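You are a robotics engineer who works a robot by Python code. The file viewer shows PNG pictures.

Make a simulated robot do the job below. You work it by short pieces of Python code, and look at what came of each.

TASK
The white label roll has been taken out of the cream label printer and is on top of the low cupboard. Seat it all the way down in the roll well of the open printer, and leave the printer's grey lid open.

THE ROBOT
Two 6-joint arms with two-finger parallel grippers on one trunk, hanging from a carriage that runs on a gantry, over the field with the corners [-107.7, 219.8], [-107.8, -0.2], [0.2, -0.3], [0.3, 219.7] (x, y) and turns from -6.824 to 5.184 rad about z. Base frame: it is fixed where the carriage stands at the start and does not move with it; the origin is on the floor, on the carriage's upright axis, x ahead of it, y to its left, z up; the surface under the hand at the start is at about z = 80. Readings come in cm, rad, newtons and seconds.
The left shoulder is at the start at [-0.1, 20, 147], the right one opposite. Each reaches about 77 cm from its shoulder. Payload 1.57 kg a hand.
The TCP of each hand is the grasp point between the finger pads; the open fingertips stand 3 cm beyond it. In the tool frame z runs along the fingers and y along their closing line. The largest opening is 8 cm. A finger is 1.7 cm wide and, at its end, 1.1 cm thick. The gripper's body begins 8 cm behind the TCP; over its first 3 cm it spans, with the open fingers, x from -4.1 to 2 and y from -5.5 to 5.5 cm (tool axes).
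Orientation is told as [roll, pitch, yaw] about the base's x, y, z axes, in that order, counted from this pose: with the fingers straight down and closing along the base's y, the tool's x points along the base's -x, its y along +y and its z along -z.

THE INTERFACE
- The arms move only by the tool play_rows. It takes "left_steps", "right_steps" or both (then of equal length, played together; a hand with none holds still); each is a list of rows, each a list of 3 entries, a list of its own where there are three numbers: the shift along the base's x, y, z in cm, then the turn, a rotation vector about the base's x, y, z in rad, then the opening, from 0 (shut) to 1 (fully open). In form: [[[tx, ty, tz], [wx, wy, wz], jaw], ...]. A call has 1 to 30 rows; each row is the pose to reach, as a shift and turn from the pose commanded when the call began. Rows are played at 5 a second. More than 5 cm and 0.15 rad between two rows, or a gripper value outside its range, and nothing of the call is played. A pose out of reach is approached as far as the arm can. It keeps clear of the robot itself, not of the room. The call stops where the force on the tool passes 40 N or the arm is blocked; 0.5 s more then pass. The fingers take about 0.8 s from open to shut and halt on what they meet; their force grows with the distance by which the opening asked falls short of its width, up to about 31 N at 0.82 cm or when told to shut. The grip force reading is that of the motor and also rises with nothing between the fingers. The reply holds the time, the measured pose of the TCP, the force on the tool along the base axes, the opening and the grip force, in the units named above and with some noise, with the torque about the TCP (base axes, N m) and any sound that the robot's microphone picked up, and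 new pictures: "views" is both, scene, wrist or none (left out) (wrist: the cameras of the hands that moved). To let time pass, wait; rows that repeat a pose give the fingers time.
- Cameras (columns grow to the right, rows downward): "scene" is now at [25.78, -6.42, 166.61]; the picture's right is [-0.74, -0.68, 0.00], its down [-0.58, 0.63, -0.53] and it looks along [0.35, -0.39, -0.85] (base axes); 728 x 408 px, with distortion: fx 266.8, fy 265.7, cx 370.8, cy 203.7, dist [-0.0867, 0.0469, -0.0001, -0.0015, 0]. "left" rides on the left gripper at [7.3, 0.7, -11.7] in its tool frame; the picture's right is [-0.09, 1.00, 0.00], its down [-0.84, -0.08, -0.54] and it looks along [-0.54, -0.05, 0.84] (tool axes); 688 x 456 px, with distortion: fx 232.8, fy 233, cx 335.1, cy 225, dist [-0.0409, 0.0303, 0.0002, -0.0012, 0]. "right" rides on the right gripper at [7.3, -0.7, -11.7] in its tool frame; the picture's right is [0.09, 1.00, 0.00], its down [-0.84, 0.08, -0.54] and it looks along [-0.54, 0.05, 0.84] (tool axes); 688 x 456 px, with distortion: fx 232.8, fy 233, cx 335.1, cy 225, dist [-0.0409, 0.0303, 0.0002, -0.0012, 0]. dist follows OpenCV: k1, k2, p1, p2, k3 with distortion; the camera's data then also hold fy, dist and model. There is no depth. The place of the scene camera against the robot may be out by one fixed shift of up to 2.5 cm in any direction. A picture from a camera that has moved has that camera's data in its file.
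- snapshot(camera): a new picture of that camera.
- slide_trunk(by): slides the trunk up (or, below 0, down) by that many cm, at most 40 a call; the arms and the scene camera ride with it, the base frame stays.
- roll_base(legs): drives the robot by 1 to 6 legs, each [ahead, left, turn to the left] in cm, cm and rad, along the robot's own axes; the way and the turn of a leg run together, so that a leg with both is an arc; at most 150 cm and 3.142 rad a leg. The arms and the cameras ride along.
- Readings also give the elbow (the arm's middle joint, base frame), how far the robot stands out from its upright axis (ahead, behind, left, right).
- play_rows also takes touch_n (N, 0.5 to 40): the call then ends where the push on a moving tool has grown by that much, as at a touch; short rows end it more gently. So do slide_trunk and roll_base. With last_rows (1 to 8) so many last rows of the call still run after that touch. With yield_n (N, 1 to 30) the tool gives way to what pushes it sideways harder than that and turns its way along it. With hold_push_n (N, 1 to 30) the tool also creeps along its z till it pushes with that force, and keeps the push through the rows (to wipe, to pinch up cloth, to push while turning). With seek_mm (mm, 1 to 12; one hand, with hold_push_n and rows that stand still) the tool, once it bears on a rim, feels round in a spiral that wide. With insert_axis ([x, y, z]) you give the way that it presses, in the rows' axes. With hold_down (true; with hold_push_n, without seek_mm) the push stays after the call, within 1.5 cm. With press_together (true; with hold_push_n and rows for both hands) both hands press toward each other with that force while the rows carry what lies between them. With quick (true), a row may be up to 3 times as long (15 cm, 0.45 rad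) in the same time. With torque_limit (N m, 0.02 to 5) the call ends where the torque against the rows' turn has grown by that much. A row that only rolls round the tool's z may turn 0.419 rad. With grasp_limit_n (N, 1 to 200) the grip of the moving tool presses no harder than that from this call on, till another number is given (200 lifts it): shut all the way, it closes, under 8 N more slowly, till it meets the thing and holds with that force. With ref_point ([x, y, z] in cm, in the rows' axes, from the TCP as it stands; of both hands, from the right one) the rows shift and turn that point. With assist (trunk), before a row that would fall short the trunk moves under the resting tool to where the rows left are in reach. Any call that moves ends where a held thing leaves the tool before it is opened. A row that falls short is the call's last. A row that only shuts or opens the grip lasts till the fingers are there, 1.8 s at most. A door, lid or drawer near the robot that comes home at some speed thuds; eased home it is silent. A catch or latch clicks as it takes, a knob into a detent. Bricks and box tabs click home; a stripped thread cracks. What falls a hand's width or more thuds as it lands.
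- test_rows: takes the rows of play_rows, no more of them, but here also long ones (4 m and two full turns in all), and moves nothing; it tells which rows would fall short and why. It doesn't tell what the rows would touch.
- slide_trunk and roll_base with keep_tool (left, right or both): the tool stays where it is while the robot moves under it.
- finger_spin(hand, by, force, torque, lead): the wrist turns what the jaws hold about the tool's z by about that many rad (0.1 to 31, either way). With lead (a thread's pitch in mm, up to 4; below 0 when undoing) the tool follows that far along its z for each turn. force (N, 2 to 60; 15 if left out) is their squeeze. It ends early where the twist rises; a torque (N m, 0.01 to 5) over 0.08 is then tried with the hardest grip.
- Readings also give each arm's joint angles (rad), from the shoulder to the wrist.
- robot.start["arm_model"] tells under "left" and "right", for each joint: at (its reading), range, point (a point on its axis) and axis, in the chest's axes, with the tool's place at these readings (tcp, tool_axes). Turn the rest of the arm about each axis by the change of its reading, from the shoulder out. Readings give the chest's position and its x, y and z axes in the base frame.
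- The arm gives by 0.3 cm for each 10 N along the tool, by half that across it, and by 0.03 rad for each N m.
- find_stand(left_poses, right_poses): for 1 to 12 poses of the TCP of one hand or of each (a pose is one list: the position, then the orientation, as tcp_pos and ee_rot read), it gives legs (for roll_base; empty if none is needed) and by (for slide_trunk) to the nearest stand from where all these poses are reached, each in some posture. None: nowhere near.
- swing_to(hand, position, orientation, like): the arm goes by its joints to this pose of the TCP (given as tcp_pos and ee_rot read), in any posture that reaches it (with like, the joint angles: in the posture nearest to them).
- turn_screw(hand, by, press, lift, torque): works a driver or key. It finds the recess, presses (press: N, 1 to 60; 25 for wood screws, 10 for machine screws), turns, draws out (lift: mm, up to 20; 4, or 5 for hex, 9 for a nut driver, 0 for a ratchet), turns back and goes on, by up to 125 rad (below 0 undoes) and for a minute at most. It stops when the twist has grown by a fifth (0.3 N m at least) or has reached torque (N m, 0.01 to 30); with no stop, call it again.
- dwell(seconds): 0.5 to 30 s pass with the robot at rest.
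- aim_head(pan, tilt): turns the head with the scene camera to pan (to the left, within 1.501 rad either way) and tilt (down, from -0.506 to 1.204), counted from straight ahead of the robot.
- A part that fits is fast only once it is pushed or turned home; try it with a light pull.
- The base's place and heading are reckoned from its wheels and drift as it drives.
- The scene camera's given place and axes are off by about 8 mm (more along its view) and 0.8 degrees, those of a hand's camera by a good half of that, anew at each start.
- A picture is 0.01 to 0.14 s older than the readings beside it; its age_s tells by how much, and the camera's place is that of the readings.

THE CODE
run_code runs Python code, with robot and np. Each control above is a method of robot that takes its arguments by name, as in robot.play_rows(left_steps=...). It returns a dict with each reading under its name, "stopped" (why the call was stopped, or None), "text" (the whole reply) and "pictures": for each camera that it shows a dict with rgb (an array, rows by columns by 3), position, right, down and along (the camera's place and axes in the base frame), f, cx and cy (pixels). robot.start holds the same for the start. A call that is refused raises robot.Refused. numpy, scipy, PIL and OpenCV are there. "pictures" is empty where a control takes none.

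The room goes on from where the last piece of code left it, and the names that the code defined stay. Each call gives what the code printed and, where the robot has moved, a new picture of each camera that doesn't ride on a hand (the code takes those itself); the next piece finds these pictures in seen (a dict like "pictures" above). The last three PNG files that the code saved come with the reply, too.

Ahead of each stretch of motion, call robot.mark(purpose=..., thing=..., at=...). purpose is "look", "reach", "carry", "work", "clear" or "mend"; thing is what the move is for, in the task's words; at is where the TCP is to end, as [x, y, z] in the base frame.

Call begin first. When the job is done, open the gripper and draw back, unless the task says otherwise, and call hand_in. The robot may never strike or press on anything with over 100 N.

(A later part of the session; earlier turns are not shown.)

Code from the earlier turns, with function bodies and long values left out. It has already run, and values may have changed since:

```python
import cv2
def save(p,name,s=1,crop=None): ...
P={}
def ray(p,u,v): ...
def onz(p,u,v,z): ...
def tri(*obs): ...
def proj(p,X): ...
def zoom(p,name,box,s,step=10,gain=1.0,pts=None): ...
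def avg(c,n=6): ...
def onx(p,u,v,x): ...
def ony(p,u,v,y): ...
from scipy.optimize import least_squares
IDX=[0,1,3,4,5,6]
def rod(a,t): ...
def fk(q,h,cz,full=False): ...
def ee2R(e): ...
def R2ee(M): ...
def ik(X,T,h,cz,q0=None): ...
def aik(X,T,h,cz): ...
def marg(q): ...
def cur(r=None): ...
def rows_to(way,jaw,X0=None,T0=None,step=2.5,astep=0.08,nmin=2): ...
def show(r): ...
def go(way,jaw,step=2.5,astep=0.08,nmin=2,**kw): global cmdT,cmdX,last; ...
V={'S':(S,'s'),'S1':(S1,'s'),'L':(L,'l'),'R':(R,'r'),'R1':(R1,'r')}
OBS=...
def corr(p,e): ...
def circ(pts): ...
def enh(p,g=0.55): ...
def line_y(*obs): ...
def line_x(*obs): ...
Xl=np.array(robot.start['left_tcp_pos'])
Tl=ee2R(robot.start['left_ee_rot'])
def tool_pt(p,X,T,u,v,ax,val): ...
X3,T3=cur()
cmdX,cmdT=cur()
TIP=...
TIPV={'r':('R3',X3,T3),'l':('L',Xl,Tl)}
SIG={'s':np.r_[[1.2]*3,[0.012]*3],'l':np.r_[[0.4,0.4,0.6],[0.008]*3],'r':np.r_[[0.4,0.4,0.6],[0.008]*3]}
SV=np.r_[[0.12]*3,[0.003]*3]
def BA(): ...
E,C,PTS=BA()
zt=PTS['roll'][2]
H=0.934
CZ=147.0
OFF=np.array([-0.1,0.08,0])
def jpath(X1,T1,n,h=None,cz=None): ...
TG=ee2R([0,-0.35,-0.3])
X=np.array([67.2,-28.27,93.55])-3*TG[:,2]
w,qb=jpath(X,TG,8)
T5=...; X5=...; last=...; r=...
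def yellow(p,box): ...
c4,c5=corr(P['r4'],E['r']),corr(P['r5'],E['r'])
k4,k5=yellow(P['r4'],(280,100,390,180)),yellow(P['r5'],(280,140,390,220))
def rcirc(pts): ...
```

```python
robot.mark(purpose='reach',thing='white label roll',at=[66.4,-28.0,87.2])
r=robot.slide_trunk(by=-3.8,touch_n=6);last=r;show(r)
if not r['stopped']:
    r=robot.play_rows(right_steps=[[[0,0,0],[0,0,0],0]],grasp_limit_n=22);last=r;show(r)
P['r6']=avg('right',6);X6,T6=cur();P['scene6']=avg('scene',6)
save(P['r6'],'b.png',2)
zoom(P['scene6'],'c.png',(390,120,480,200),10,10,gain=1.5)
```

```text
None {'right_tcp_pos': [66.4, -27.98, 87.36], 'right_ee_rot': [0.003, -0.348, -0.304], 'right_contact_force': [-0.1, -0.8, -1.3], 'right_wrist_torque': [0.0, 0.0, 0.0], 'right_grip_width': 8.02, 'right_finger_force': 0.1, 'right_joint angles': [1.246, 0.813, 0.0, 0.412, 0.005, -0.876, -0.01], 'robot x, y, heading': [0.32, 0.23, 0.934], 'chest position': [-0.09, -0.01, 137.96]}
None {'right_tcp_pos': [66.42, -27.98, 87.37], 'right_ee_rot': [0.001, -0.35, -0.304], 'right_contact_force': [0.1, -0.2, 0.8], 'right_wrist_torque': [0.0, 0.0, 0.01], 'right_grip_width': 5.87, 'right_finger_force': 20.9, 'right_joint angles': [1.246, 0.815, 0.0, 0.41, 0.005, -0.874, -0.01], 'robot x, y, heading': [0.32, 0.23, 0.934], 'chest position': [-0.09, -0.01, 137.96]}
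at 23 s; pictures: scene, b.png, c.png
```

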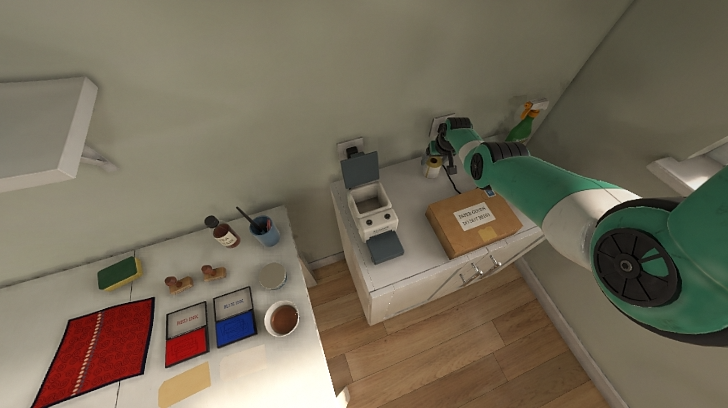

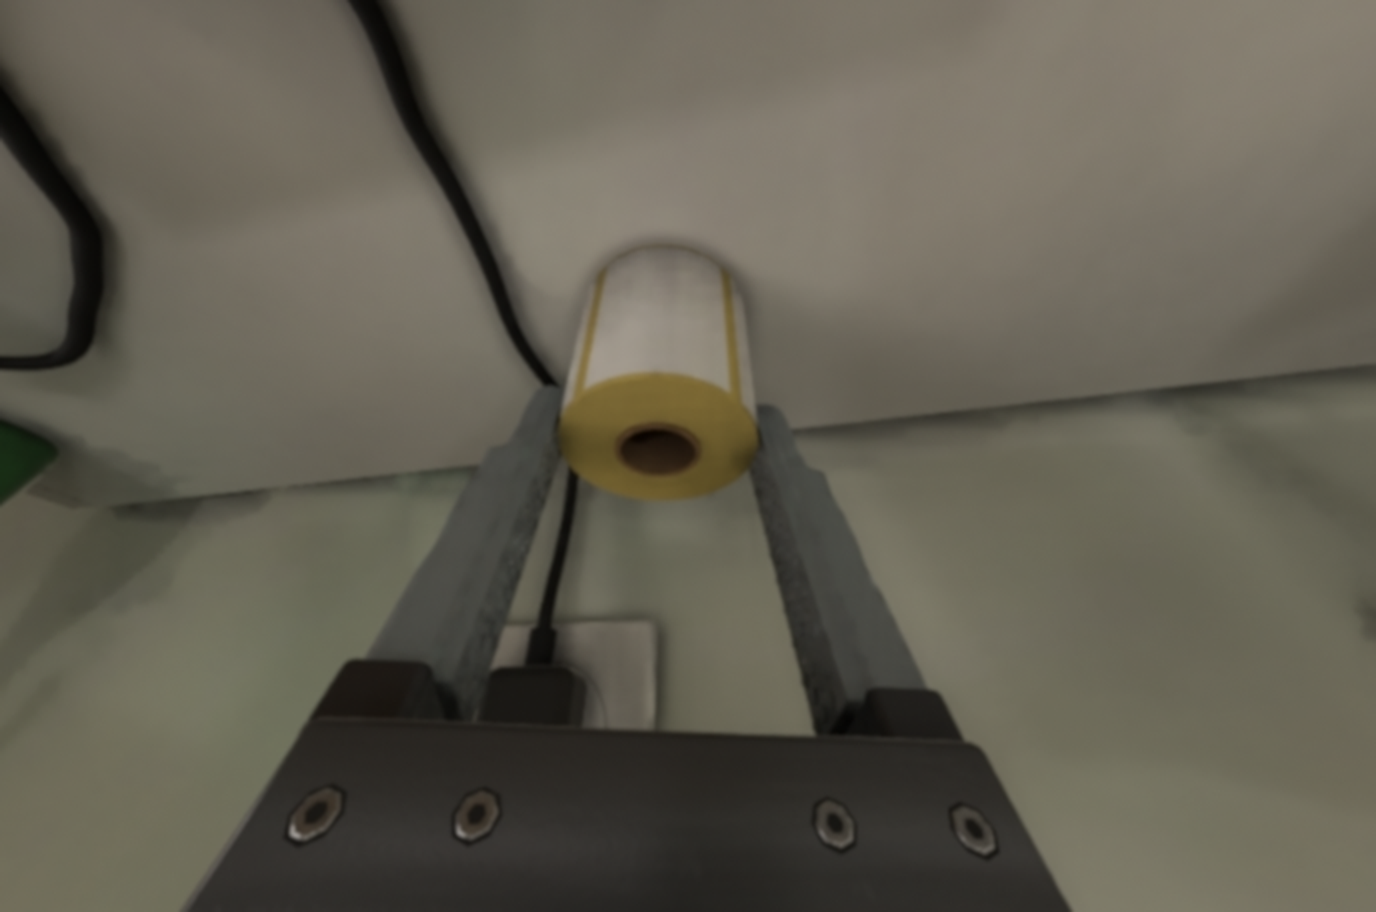

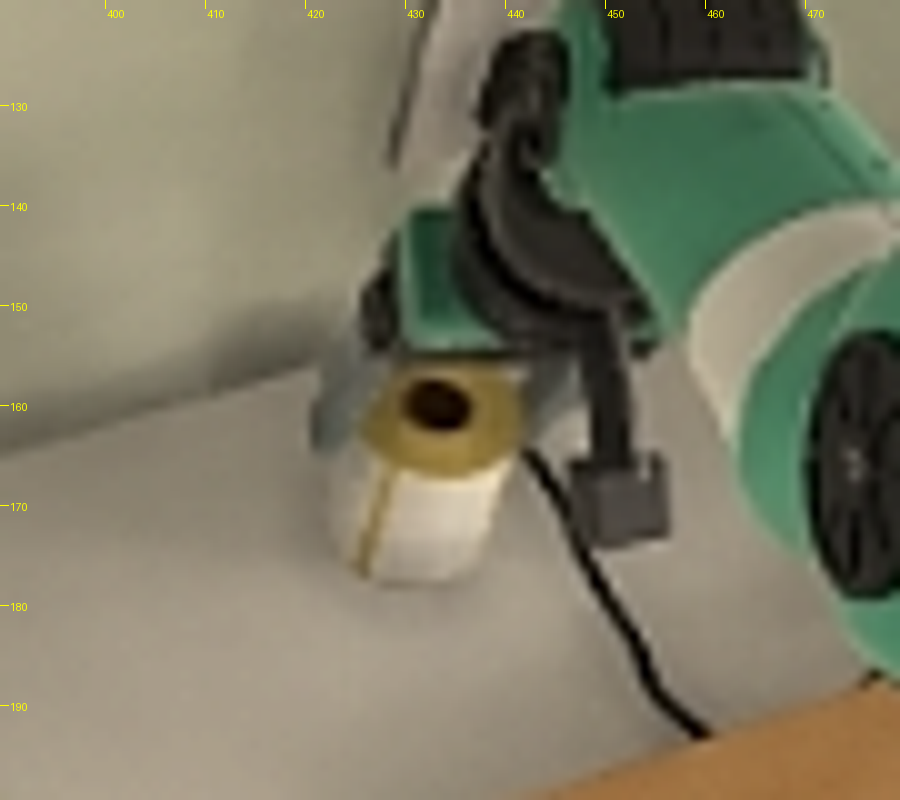

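```python
c6=corr(P['r6'],E['r']);k6=yellow(P['r6'],(270,180,390,260))
for z in [85.8,86.0,86.2]: print(z,rcirc([onz(c6,u,v,z) for u,v in k6]))
t=onz(c6,329,186,86.0);print(t,onx(c6,331.5,121,t[0]))
robot.mark(purpose='carry',thing='white label roll',at=[58.1,-2.1,91.2])
r=robot.slide_trunk(by=17.5);last=r;show(r);print(r['trunk travel left (down, up)'])
P['r7']=avg('right',6);X7,T7=cur()
save(P['r7'],'b.png',2)
zoom(P['r6'],'a.png',(265,110,400,260),7,10,gain=1.5)
zoom(P['r7'],'c.png',(265,110,400,260),7,10,gain=1.5)
```

```text
85.8 (array([ 67.21, -28.19,   3.11]), np.float64(0.022))
86.0 (array([ 66.96, -28.12,   3.04]), np.float64(0.022))
86.2 (array([ 66.7 , -28.05,   2.97]), np.float64(0.021))
[ 63.97324727 -27.3626422   86.        ] [ 63.97324727 -27.42859842  79.73757992]
None {'right_tcp_pos': [66.3, -28.0, 104.84], 'right_ee_rot': [0.003, -0.349, -0.303], 'right_contact_force': [0.3, 0.0, -0.7], 'right_wrist_torque': [0.03, 0.0, -0.03], 'right_grip_width': 5.87, 'right_finger_force': 19.8, 'right_joint angles': [1.244, 0.805, 0.0, 0.433, 0.005, -0.887, -0.009], 'robot x, y, heading': [0.32, 0.23, 0.934], 'chest position': [-0.25, -0.02, 155.48]}
[-63.3, 0.3]
at 26 s; pictures: scene, b.png, a.png, c.png
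```

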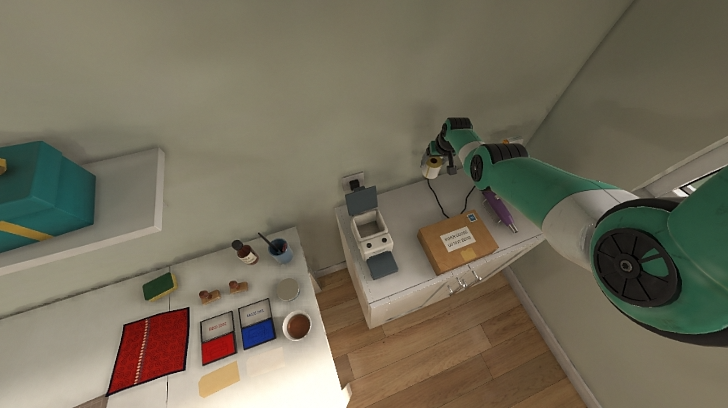

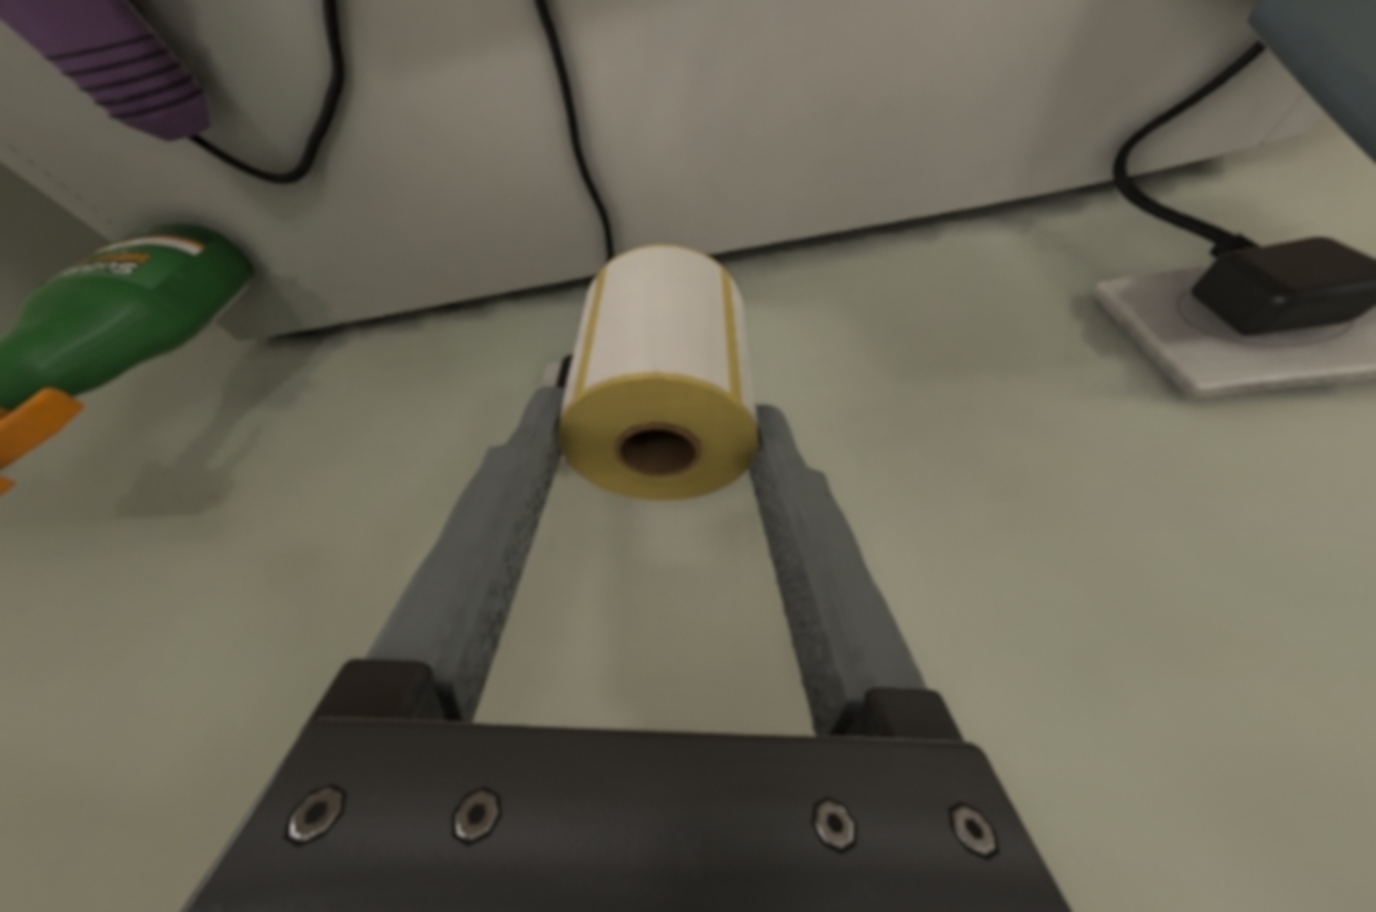

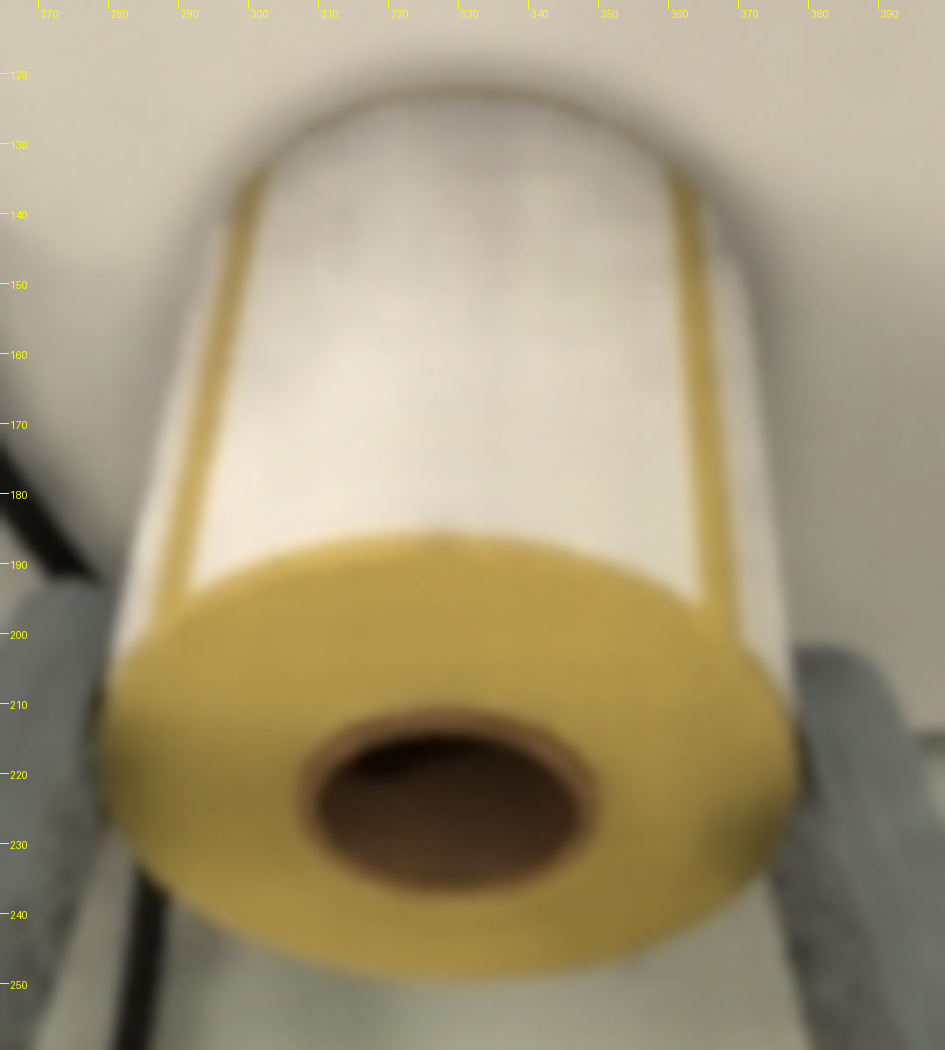

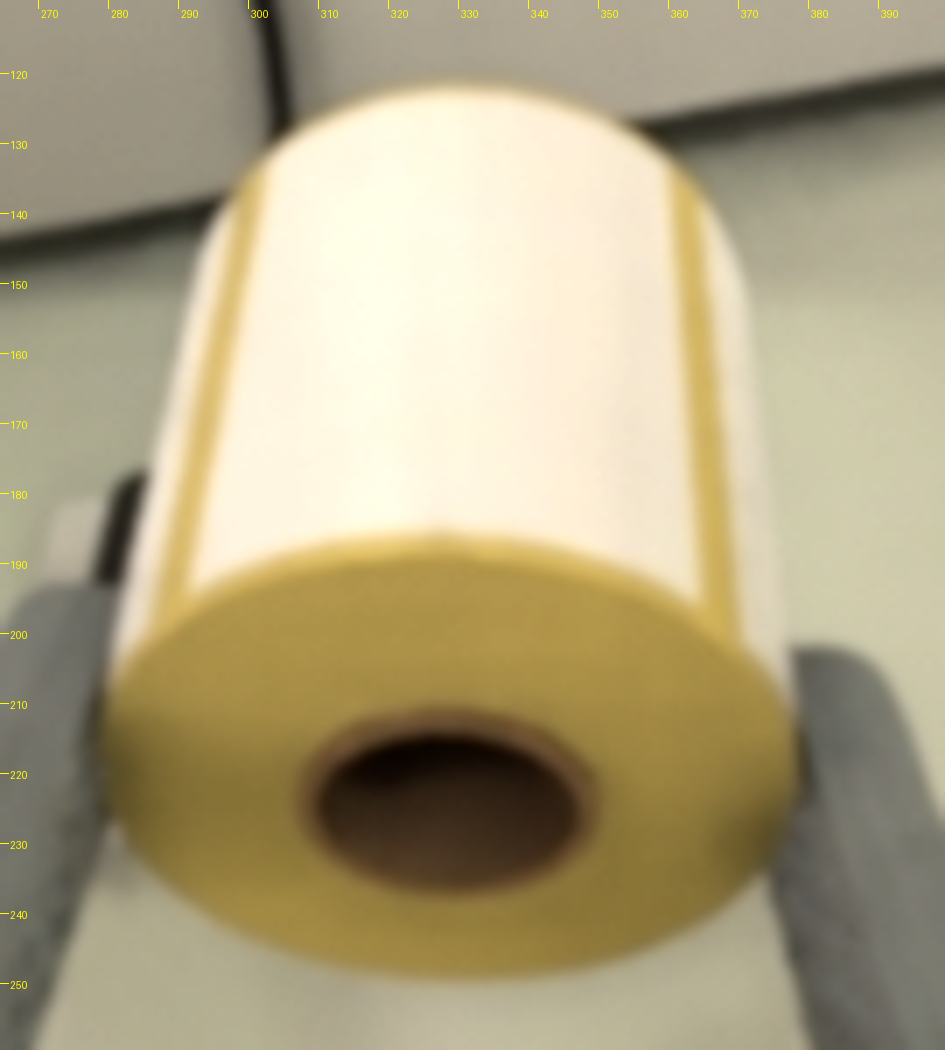

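```python
top_t=T6.T@(np.array([67.0,-28.15,86.02])-X6);ax_t=T6.T@np.array([0,0,1.]);RH=6.25
print(top_t,ax_t)
CZ=155.48;cmdX=cmdX+[0,0,CZ-147.01];print(cmdX,cur()[0])
def pose_for(cx,cy,yaw,tl,q6=-0.9):
    T=ee2R([0,-tl,yaw]);mid=T@(top_t-ax_t*RH/2);best=None
    for z in np.arange(88,112,0.1):
        X=np.array([cx-mid[0],cy-mid[1],z]);s=aik(X-OFF,T,H,CZ)
        if s and s[0][4]>=q6: best=(X,T,s[0])
    return best
def low(X,T):
    a=T@ax_t;b=X+T@top_t-a*RH;return b[2]-3*np.sqrt(max(0,1-a[2]**2))
from scipy.interpolate import PchipInterpolator
K=np.array([[66.85,-28.15,-0.3,0.35],[63.2,-19.5,0.05,0.38],[59.8,-10.5,0.4,0.42],[58.6,-1.7,0.65,0.43]])
f=PchipInterpolator([0,5,10,15],K)
WAY=[]
for i in range(1,16):
    X,T,q=pose_for(*f(i));WAY.append((X,T));print(i,X.round(1),q.round(2),round(low(X,T),1))
print(robot.test_rows(right_steps=rows_to(WAY,0,nmin=1,astep=0.1,step=3))['text'])
for yw in [0.5,0.65,0.75]:
    X,T,q=pose_for(58.6,-1.7,yw,0.35,-0.94);print(X,q,low(X,T))
```

```text
[-0.10474411  0.0099364   1.47537451] [-0.34289781  0.00093937 -0.93937224]
[ 66.21725164 -27.96600031 104.83811814] [ 66.3  -28.   104.84]
1 [ 65.5 -26.3 103.3] [ 1.23  0.72  0.52  0.03 -0.89] 95.7
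2 [ 64.7 -24.6 102.1] [ 1.21  0.66  0.6   0.05 -0.9 ] 94.5
3 [ 64.  -22.9 101. ] [ 1.19  0.61  0.65  0.08 -0.89] 93.4
4 [ 63.2 -21.3 100.2] [ 1.17  0.55  0.71  0.1  -0.9 ] 92.5
5 [ 62.5 -19.5  99.4] [ 1.14  0.51  0.75  0.12 -0.9 ] 91.7
6 [ 61.7 -17.8  98.8] [ 1.12  0.46  0.8   0.15 -0.9 ] 91.1
7 [ 60.9 -16.1  98.2] [ 1.1   0.42  0.84  0.17 -0.9 ] 90.5
8 [ 60.1 -14.3  97.7] [ 1.07  0.39  0.88  0.2  -0.9 ] 90.0
9 [ 59.4 -12.6  97.4] [ 1.04  0.36  0.91  0.22 -0.9 ] 89.7
10 [ 59.  -10.9  97.2] [ 1.01  0.34  0.92  0.24 -0.9 ] 89.5
11 [58.6 -9.1 97. ] [ 0.98  0.33  0.92  0.25 -0.9 ] 89.2
12 [58.3 -7.4 96.9] [ 0.94  0.33  0.92  0.26 -0.89] 89.1
13 [58.1 -5.7 96.9] [ 0.9   0.33  0.92  0.27 -0.9 ] 89.1
14 [57.9 -4.  97. ] [ 0.86  0.33  0.92  0.28 -0.9 ] 89.2
15 [57.8 -2.3 97.1] [ 0.82  0.34  0.91  0.28 -0.9 ] 89.3
every row is in reach
[58.07303681 -1.99585874 97.3       ] [ 0.76331348  0.38350335  0.88416024  0.13778676 -0.93965261] 89.69717461290632
[58.12316662 -2.07128496 97.1       ] [ 0.79481196  0.41512835  0.82104331  0.20934291 -0.93847898] 89.49717461290633
[58.16261545 -2.11703399 97.        ] [ 0.81392251  0.44332897  0.76702037  0.25299763 -0.93903402] 89.3971746129067
at 26 s; pictures: scene
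```

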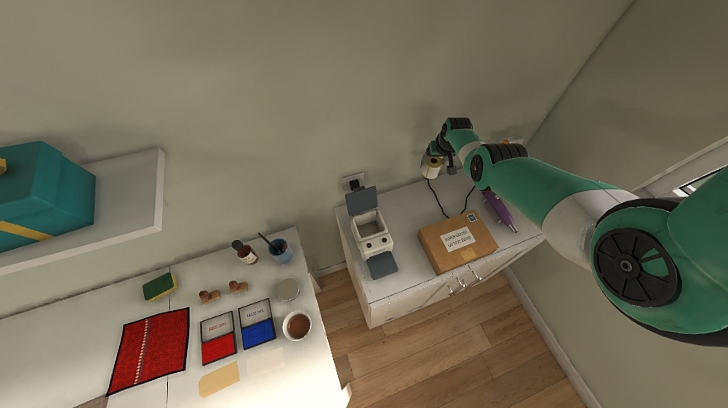

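```python
for H in [0.934,0.8,0.65,0.5]:
    for tl in [0.35,0.5,0.6,0.7,0.8]:
        o=[]
        for c in [(60,-13,0.25),(59.6,-8,0.4),(58.6,-1.7,0.6)]:
            b=pose_for(*c,tl,-0.92);o.append(None if b is None else (round(low(b[0],b[1]),1),round(b[2][2],2)))
        print(H,tl,np.array(o).tolist())
H=0.934
```

```text
0.934 0.35 [[89.5, 0.84], [89.3, 0.84], [89.2, 0.81]]
0.934 0.5 [[91.3, 1.14], [91.0, 1.13], [90.8, 1.1]]
0.934 0.6 [[93.4, 1.32], [93.1, 1.3], [92.6, 1.26]]
0.934 0.7 [[96.1, 1.48], [95.6, 1.45], [94.9, 1.4]]
0.934 0.8 [[99.3, 1.63], [98.6, 1.59], [97.6, 1.52]]
0.8 0.35 [[90.5, 0.79], [90.5, 0.78], [90.6, 0.74]]
0.8 0.5 [[92.1, 1.1], [92.0, 1.09], [91.8, 1.04]]
0.8 0.6 [[94.2, 1.29], [94.0, 1.27], [93.6, 1.21]]
0.8 0.7 [[97.0, 1.46], [96.6, 1.43], [96.0, 1.37]]
0.8 0.8 [[100.3, 1.62], [99.7, 1.58], [98.8, 1.51]]
0.65 0.35 [[92.2, 0.71], [92.3, 0.69], [92.7, 0.65]]
0.65 0.5 [[93.3, 1.04], [93.3, 1.02], [93.3, 0.96]]
0.65 0.6 [[95.3, 1.24], [95.1, 1.21], [94.9, 1.14]]
0.65 0.7 [[97.9, 1.41], [97.6, 1.38], [97.2, 1.31]]
0.65 0.8 [[101.2, 1.58], [100.8, 1.54], [100.0, 1.46]]
0.5 0.35 [[94.4, 0.59], [94.7, 0.57], [95.4, 0.51]]
0.5 0.5 [[94.9, 0.95], [95.0, 0.92], [95.2, 0.86]]
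0.5 0.6 [[96.5, 1.15], [96.5, 1.12], [96.5, 1.06]]
0.5 0.7 [[99.0, 1.34], [98.8, 1.3], [98.6, 1.23]]
0.5 0.8 [[102.2, 1.51], [101.8, 1.47], [101.3, 1.39]]
at 26 s; pictures: none, as the robot has not moved
```

```python
K=np.array([[66.85,-28.15,-0.3,0.35],[62.9,-19.5,0.05,0.45],[59.6,-10.5,0.4,0.54],[58.4,-1.8,0.62,0.54]])
f=PchipInterpolator([0,5,10,15],K);WAY=[]
for i in range(1,16):
    X,T,q=pose_for(*f(i));WAY.append((X,T))
print([round(low(*w),1).item() for w in WAY])
robot.mark(purpose='carry',thing='white label roll',at=[58.1,-2.1,91.2])
r=go(WAY[:10],0,nmin=1,astep=0.1,step=3)
P['r8']=avg('right',10);X8,T8=cur();P['scene8']=avg('scene',4)
save(P['r8'],'a.png',2)
```

```text
[95.5, 94.1, 93.2, 92.5, 92.0, 91.7, 91.4, 91.3, 91.1, 91.0, 90.8, 90.7, 90.7, 90.7, 90.8]
None {'right_tcp_pos': [58.34, -11.17, 98.95], 'right_ee_rot': [0.0, -0.542, 0.398], 'right_contact_force': [0.3, 0.4, -0.9], 'right_wrist_torque': [-0.05, 0.01, -0.01], 'right_grip_width': 5.87, 'right_finger_force': 20.6, 'right_joint angles': [1.056, 0.22, 0.0, 1.133, 0.333, -0.895, -0.668], 'robot x, y, heading': [0.32, 0.23, 0.934], 'chest position': [-0.25, -0.02, 155.49]}
at 28 s; pictures: scene, a.png
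```

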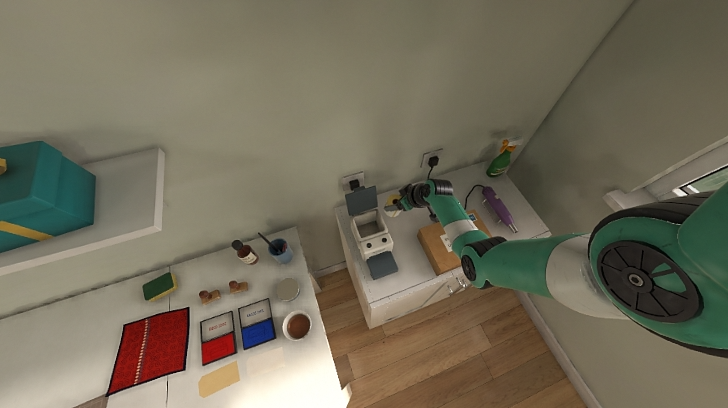

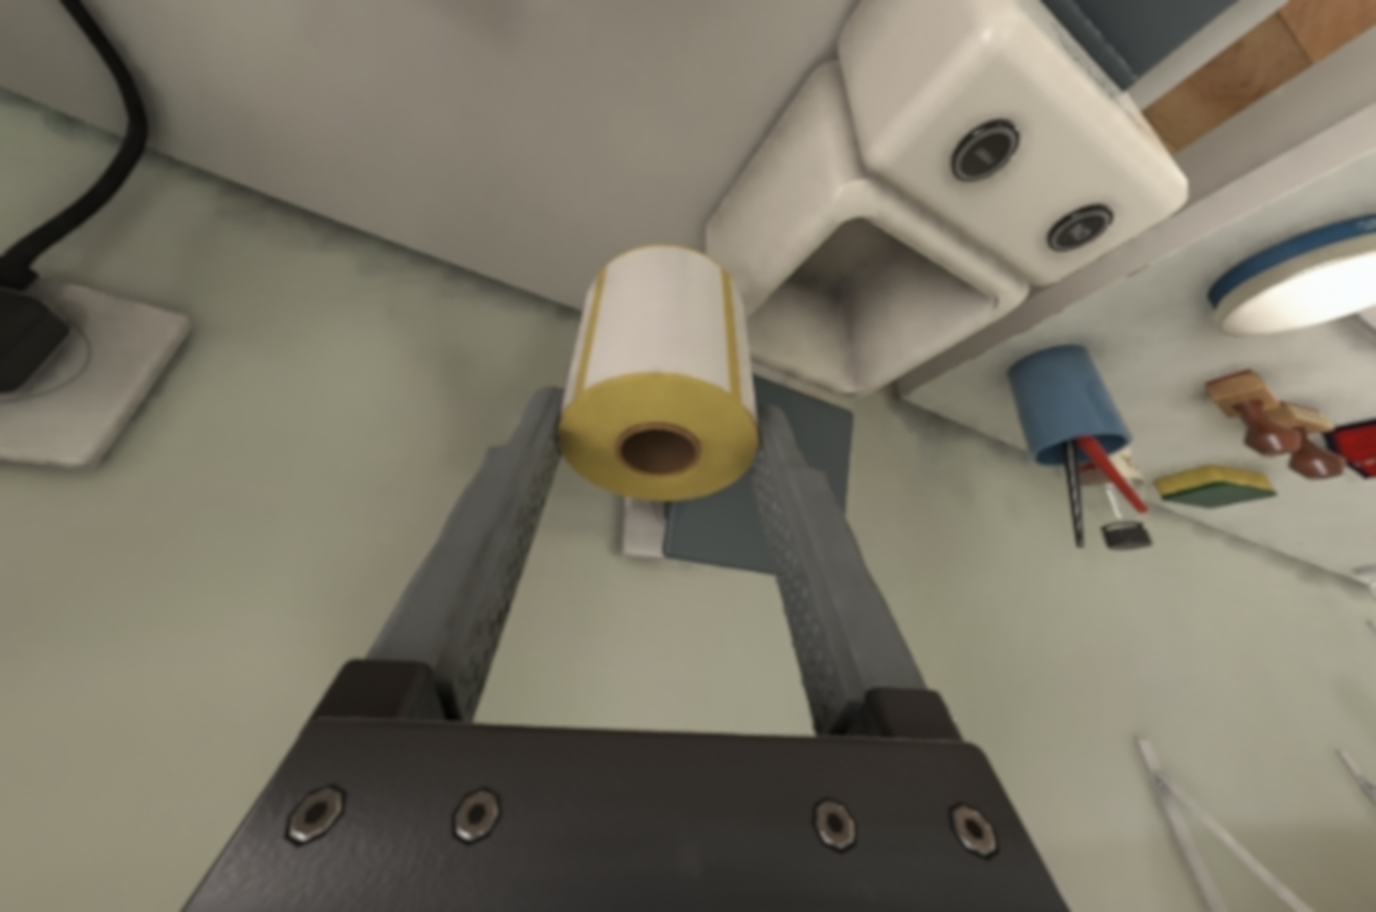

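```python
c8=corr(P['r8'],E['r'])
def wellpts(x0,x1,y0,y1,z):
    s=np.linspace(0,1,12)[:,None];c=np.array([[x0,y0,z],[x1,y0,z],[x1,y1,z],[x0,y1,z],[x0,y0,z]])
    return np.concatenate([c[i]+(c[i+1]-c[i])*s for i in range(4)])
W=np.r_[wellpts(54.75,62.55,-5.95,2.7,89),wellpts(54.75,62.55,-5.95,2.7,83.3),[PTS['br'],PTS['bl'],PTS['lhl']]]
zoom(P['r8'],'a.png',(350,45,570,215),6,10,gain=1.3,pts=proj(c8,W))
zoom(enh(P['r8']),'b.png',(360,80,530,210),8,10)
```

```text
at 28 s; pictures: a.png, b.png
```

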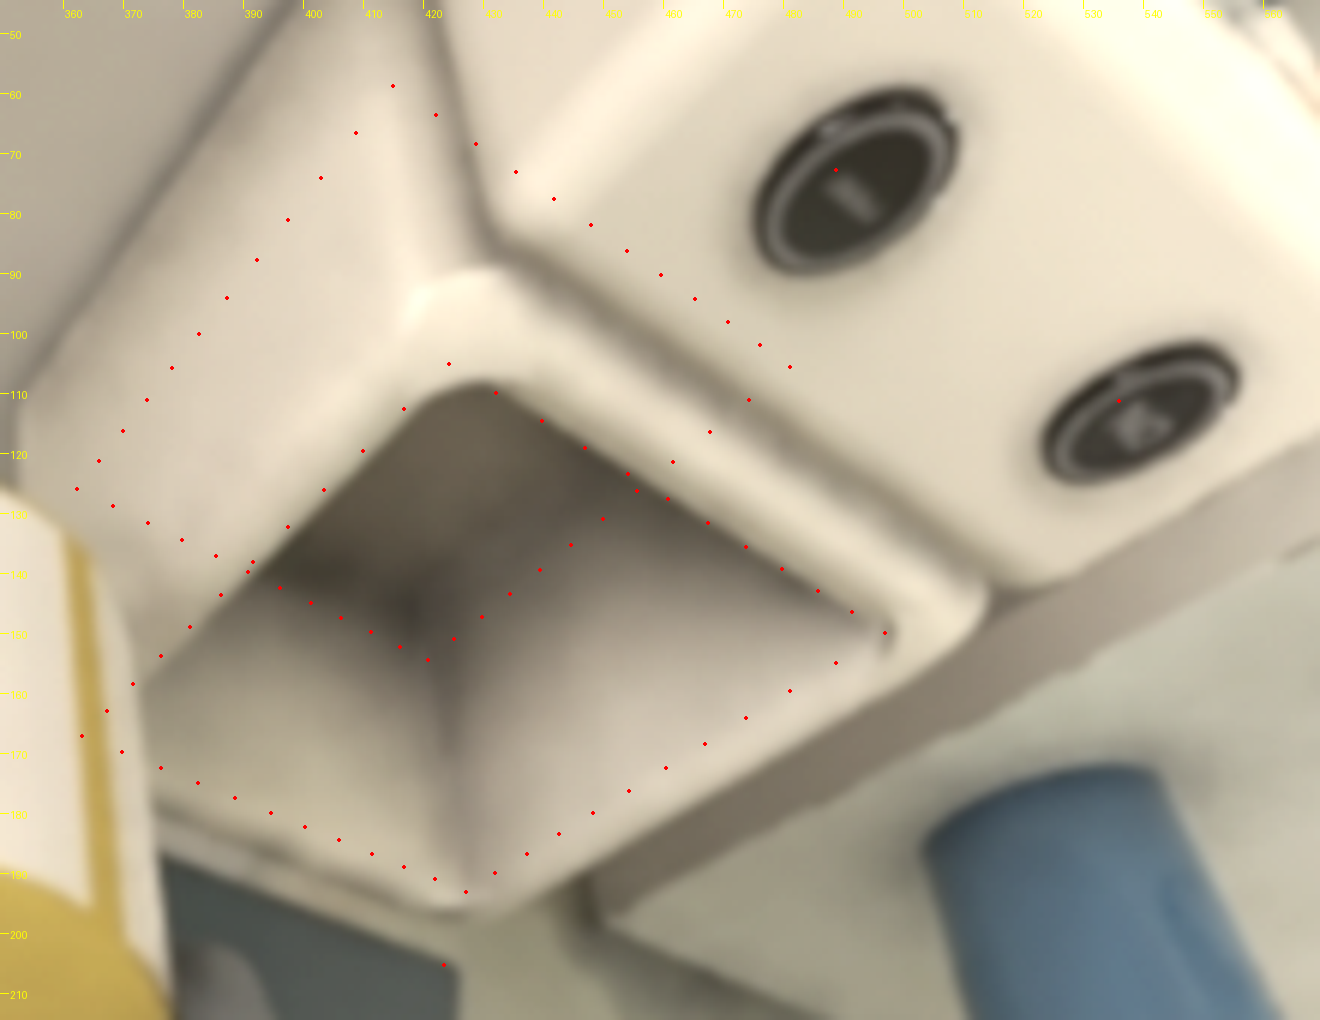

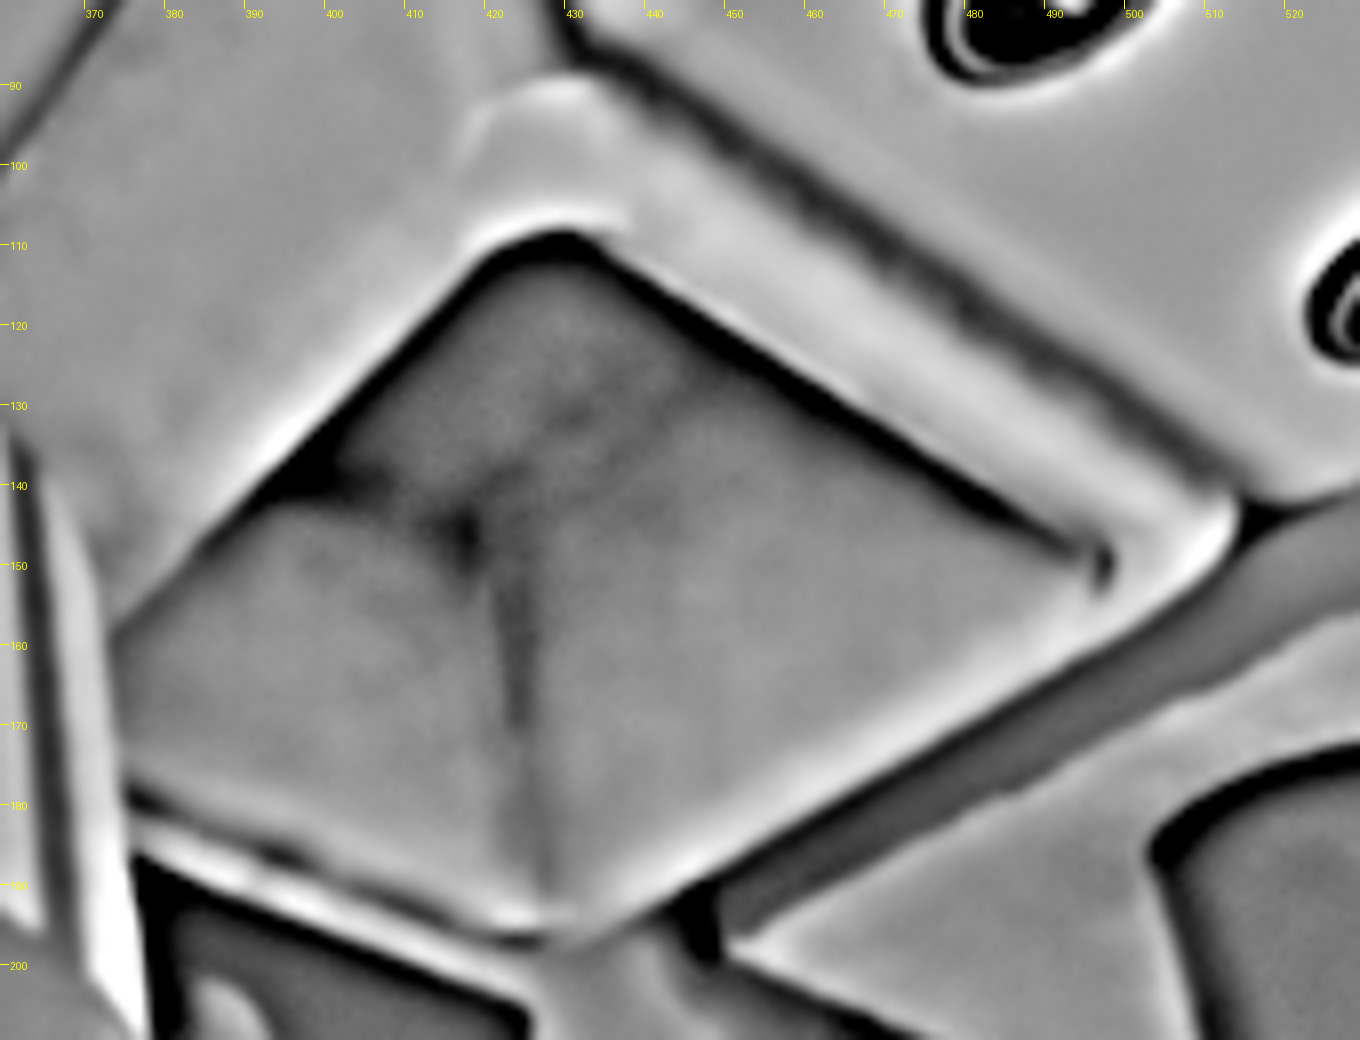

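```python
for z in [89.2,89.4,89.6]:print(z,onz(c8,491.8,77.5,z).round(2),onz(c8,539.5,115.3,z).round(2))
for z in [88.9,89.1]:print(z,'right',onz(c8,400,131.5,z).round(2),'front',onz(c8,465,129.5,z).round(2),'left outer',onz(c8,470,176,z).round(2),'back outer',onz(c8,400,189.3,z).round(2),'groove',onz(c8,470,110.5,z).round(2))
r=go(WAY[10:],0,nmin=1,astep=0.1,step=3)
P['r9']=avg('right',10);X9,T9=cur();P['scene9']=avg('scene',6)
c9=corr(P['r9'],E['r'])
W=wellpts(54.85,62.45,-5.8,2.8,89)
zoom(P['r9'],'a.png',(220,0,470,260),5,10,gain=1.2,pts=proj(c9,W))
zoom(P['scene9'],'c.png',(330,160,440,280),8,10,gain=1.4)
```

```text
89.2 [51.26 -3.93 89.2 ] [51.25  1.62 89.2 ]
89.4 [51.21 -4.09 89.4 ] [51.2   1.38 89.4 ]
89.6 [51.16 -4.26 89.6 ] [51.15  1.14 89.6 ]
88.9 right [57.48 -5.77 88.9 ] front [54.75 -1.49 88.9 ] left outer [58.24  4.11 88.9 ] back outer [63.66 -0.29 88.9 ] groove [53.48 -2.71 88.9 ]
89.1 right [57.35 -5.9  89.1 ] front [54.66 -1.69 89.1 ] left outer [58.1   3.84 89.1 ] back outer [63.45 -0.5  89.1 ] groove [53.4  -2.88 89.1 ]
None {'right_tcp_pos': [57.23, -2.7, 98.7], 'right_ee_rot': [0.005, -0.543, 0.615], 'right_contact_force': [0.1, -0.3, -1.2], 'right_wrist_torque': [0.01, 0.03, 0.01], 'right_grip_width': 5.87, 'right_finger_force': 20.9, 'right_joint angles': [0.86, 0.223, 0.0, 1.114, 0.354, -0.895, -0.703], 'robot x, y, heading': [0.32, 0.23, 0.934], 'chest position': [-0.25, -0.02, 155.49]}
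at 30 s; pictures: scene, a.png, c.png
```

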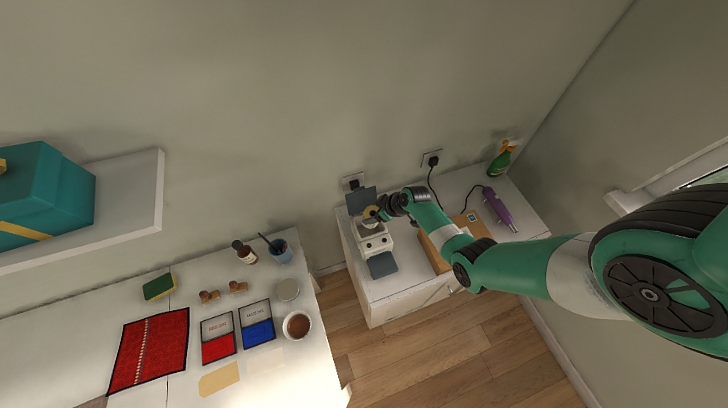

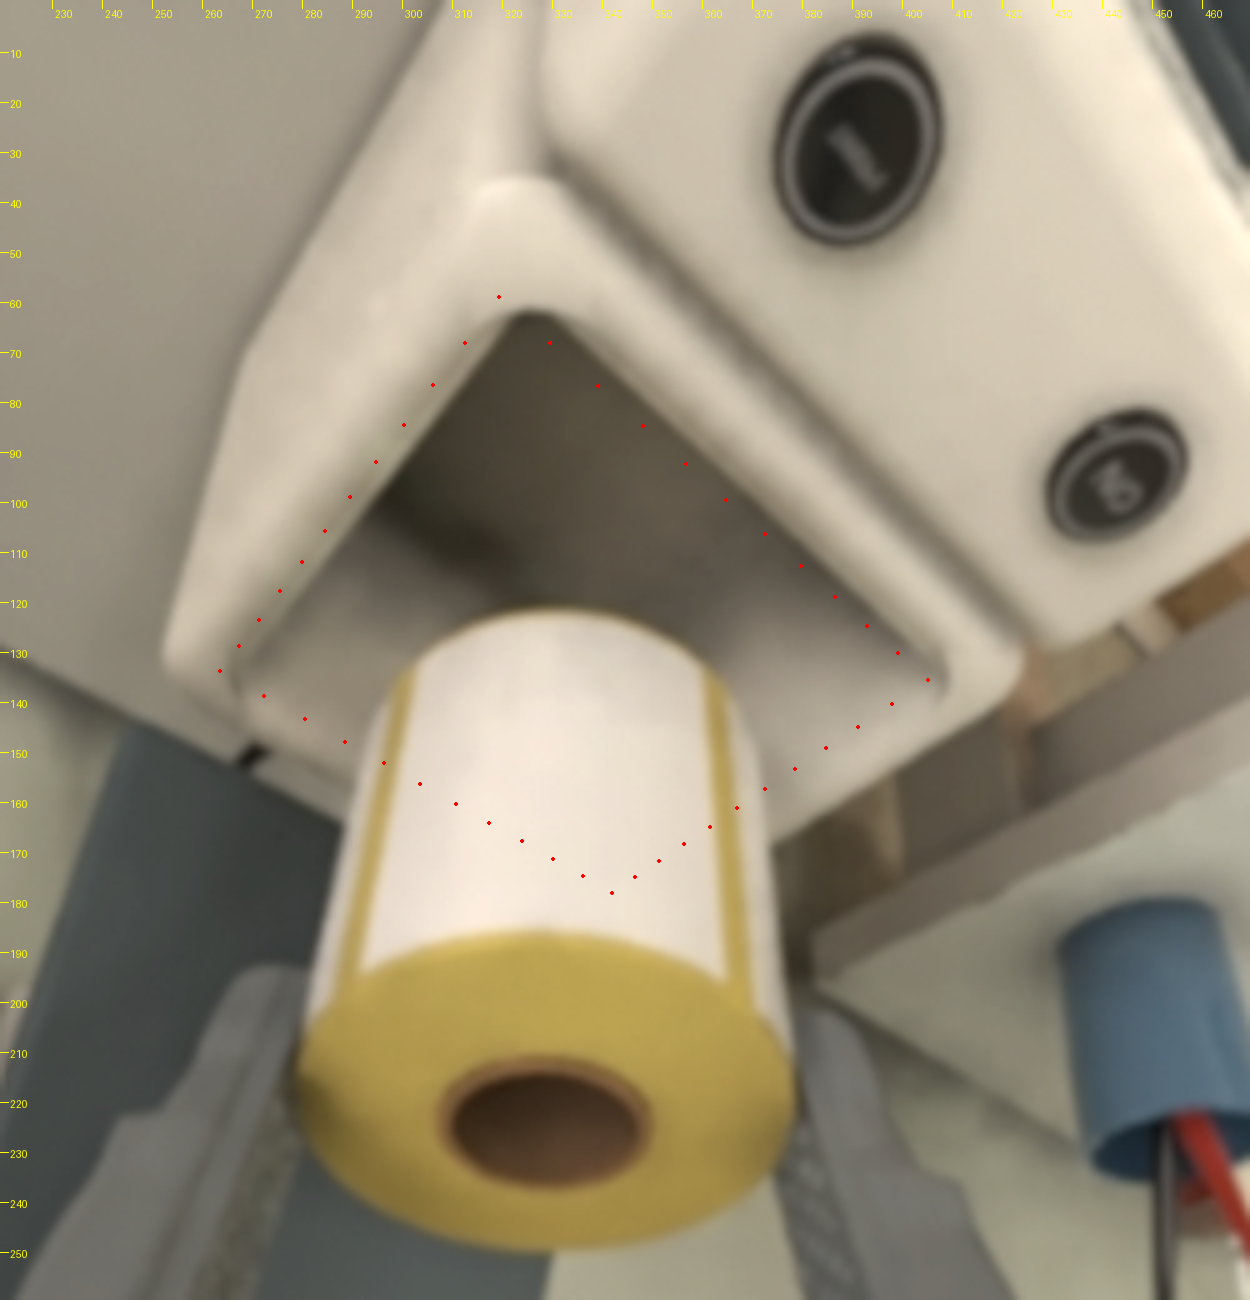

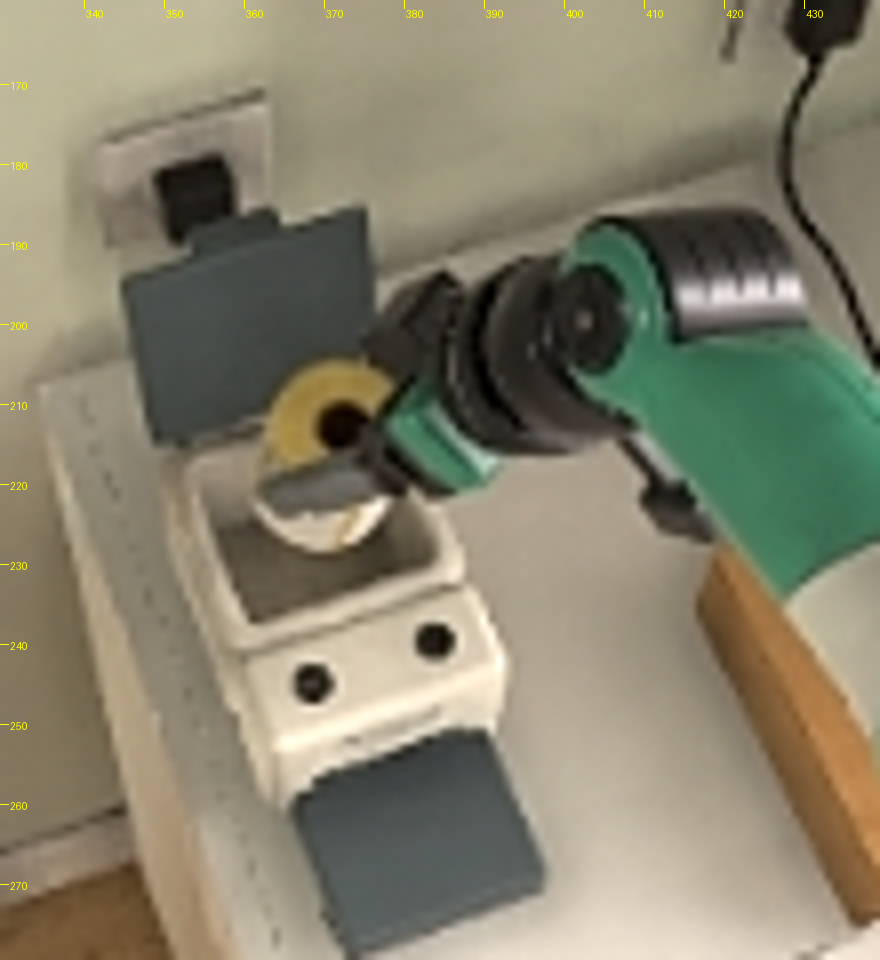

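```python
print(tri((c8,491.8,77.5),(c9,391,30.5),(C['R1'],589.5,63),(C['S3'],385.1,229)),tri((c8,491.8,77.5),(c9,391,30.5)),tri((c8,539.5,115.3),(c9,443.2,96.5)))
for z in [89.3,89.5,89.7]:print(z,onz(c9,391,30.5,z).round(2),onz(c9,443.2,96.5,z).round(2))
for z in [88.7,88.9,89.1]:print(z,'right',onz(c9,300,92.5,z).round(2),onz(c9,280,118.5,z).round(2),'front',onz(c9,345,76.5,z).round(2),onz(c9,390,117.5,z).round(2),'left outer',onz(c9,395,155.5,z).round(2),'groove',onz(c9,375,79,z).round(2))
C['R8'],C['R9']=c8,c9
print('right edge',line_x(('R8',400,131.5),('R9',300,92.5),('R1',484,128)))
for a in [0.55,0.6,0.65,0.7,0.75]:
    T=ee2R([0,-0.35,a]);pts=[]
    for sx in(-.85,.85):
        for sy in(-4.05,4.05):
            for sz in np.linspace(0,3.1,32):
                p=T@(np.array([sx,sy,sz])-top_t)
                if p[2]<0.35:pts.append(p)
    pts=np.array(pts);print(a,'span',np.ptp(pts,axis=0).round(2),'mid',((pts.max(0)+pts.min(0))/2).round(2))
```

```text
(array([51.13, -4.24, 89.51]), [0.06, 0.26, 0.2, 0.11]) (array([51.25, -3.75, 88.97]), [0.06, 0.06]) (array([51.24,  1.87, 88.97]), [0.06, 0.06])
89.3 [51.11 -3.89 89.3 ] [51.1   1.61 89.3 ]
89.5 [51.07 -3.97 89.5 ] [51.06  1.45 89.5 ]
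89.7 [51.02 -4.05 89.7 ] [51.01  1.29 89.7 ]
88.7 right [57.6  -5.42 88.7 ] [60.45 -5.42 88.7 ] front [54.73 -3.84 88.7 ] [54.74  0.77 88.7 ] left outer [56.97  4.36 88.7 ] groove [53.56 -2.29 88.7 ]
88.9 right [57.47 -5.48 88.9 ] [60.29 -5.48 88.9 ] front [54.64 -3.92 88.9 ] [54.65  0.63 88.9 ] left outer [56.85  4.17 88.9 ] groove [53.48 -2.39 88.9 ]
89.1 right [57.34 -5.54 89.1 ] [60.12 -5.53 89.1 ] front [54.55 -4.   89.1 ] [54.56  0.49 89.1 ] left outer [56.73  3.99 89.1 ] groove [53.41 -2.49 89.1 ]
right edge (array([-5.14, 87.84]), array([-0.08,  0.03,  0.06]))
0.55 span [6.27 8.15 2.18] mid [ 0.06  0.03 -0.76]
0.6 span [6.54 8.03 2.18] mid [ 0.06  0.03 -0.76]
0.65 span [6.8  7.89 2.18] mid [ 0.06  0.03 -0.76]
0.7 span [7.04 7.73 2.18] mid [ 0.06  0.03 -0.76]
0.75 span [7.27 7.55 2.18] mid [ 0.05  0.04 -0.76]
at 30 s; pictures: none, as the robot has not moved
```

```python
a=np.array([58.4,-1.8,0.62,0.54]);b=np.array([58.5,-1.2,0.68,0.35])
W2=[pose_for(*(a+(b-a)*s))[:2] for s in [0.2,0.4,0.6,0.8,1.0]]
print([(w[0].round(2),round(low(*w),2)) for w in W2])
robot.mark(purpose='carry',thing='white label roll',at=[58.0,-1.6,90.0])
r=go(W2,0,nmin=1,touch_n=5)
if r and not r['stopped']:
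    X,T=cur();print('roll top',X+T@top_t)
    r=robot.slide_trunk(by=-3.2,touch_n=4);last=r;show(r)
P['r10']=avg('right',8);X10,T10=cur();P['scene10']=avg('scene',6);print('roll top',X10+T10@top_t)
c10=corr(P['r10'],E['r'])
W=wellpts(54.75,62.35,-5.45,3.15,89)
zoom(P['r10'],'a.png',(210,40,470,290),5,10,gain=1.2,pts=proj(c10,W))
zoom(P['scene10'],'c.png',(330,160,440,280),8,10,gain=1.4)
```

```text
[(array([57.4 , -2.44, 98.1 ]), np.float64(90.22)), (array([57.56, -2.23, 97.5 ]), np.float64(89.68)), (array([57.72, -2.02, 97.  ]), np.float64(89.24)), (array([57.88, -1.8 , 96.7 ]), np.float64(89.01)), (array([58.03, -1.59, 96.5 ]), np.float64(88.9))]
None {'right_tcp_pos': [58.31, -1.39, 96.44], 'right_ee_rot': [0.0, -0.352, 0.678], 'right_contact_force': [-0.4, 0.4, -0.7], 'right_wrist_torque': [-0.01, -0.03, 0.0], 'right_grip_width': 5.87, 'right_finger_force': 20.8, 'right_joint angles': [0.785, 0.452, 0.0, 0.728, 0.227, -0.885, -0.648], 'robot x, y, heading': [0.32, 0.23, 0.934], 'chest position': [-0.25, -0.02, 155.49]}
roll top [58.77651288 -1.00153159 95.09120127]
None {'right_tcp_pos': [58.3, -1.4, 93.28], 'right_ee_rot': [0.0, -0.352, 0.681], 'right_contact_force': [0.1, 0.2, -0.6], 'right_wrist_torque': [0.0, 0.03, 0.02], 'right_grip_width': 5.87, 'right_finger_force': 20.7, 'right_joint angles': [0.785, 0.452, 0.0, 0.726, 0.227, -0.885, -0.649], 'robot x, y, heading': [0.32, 0.23, 0.934], 'chest position': [-0.03, 0.11, 152.33]}
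roll top [58.76534538 -1.0101338  91.93120127]
at 34 s; pictures: scene, a.png, c.png
```

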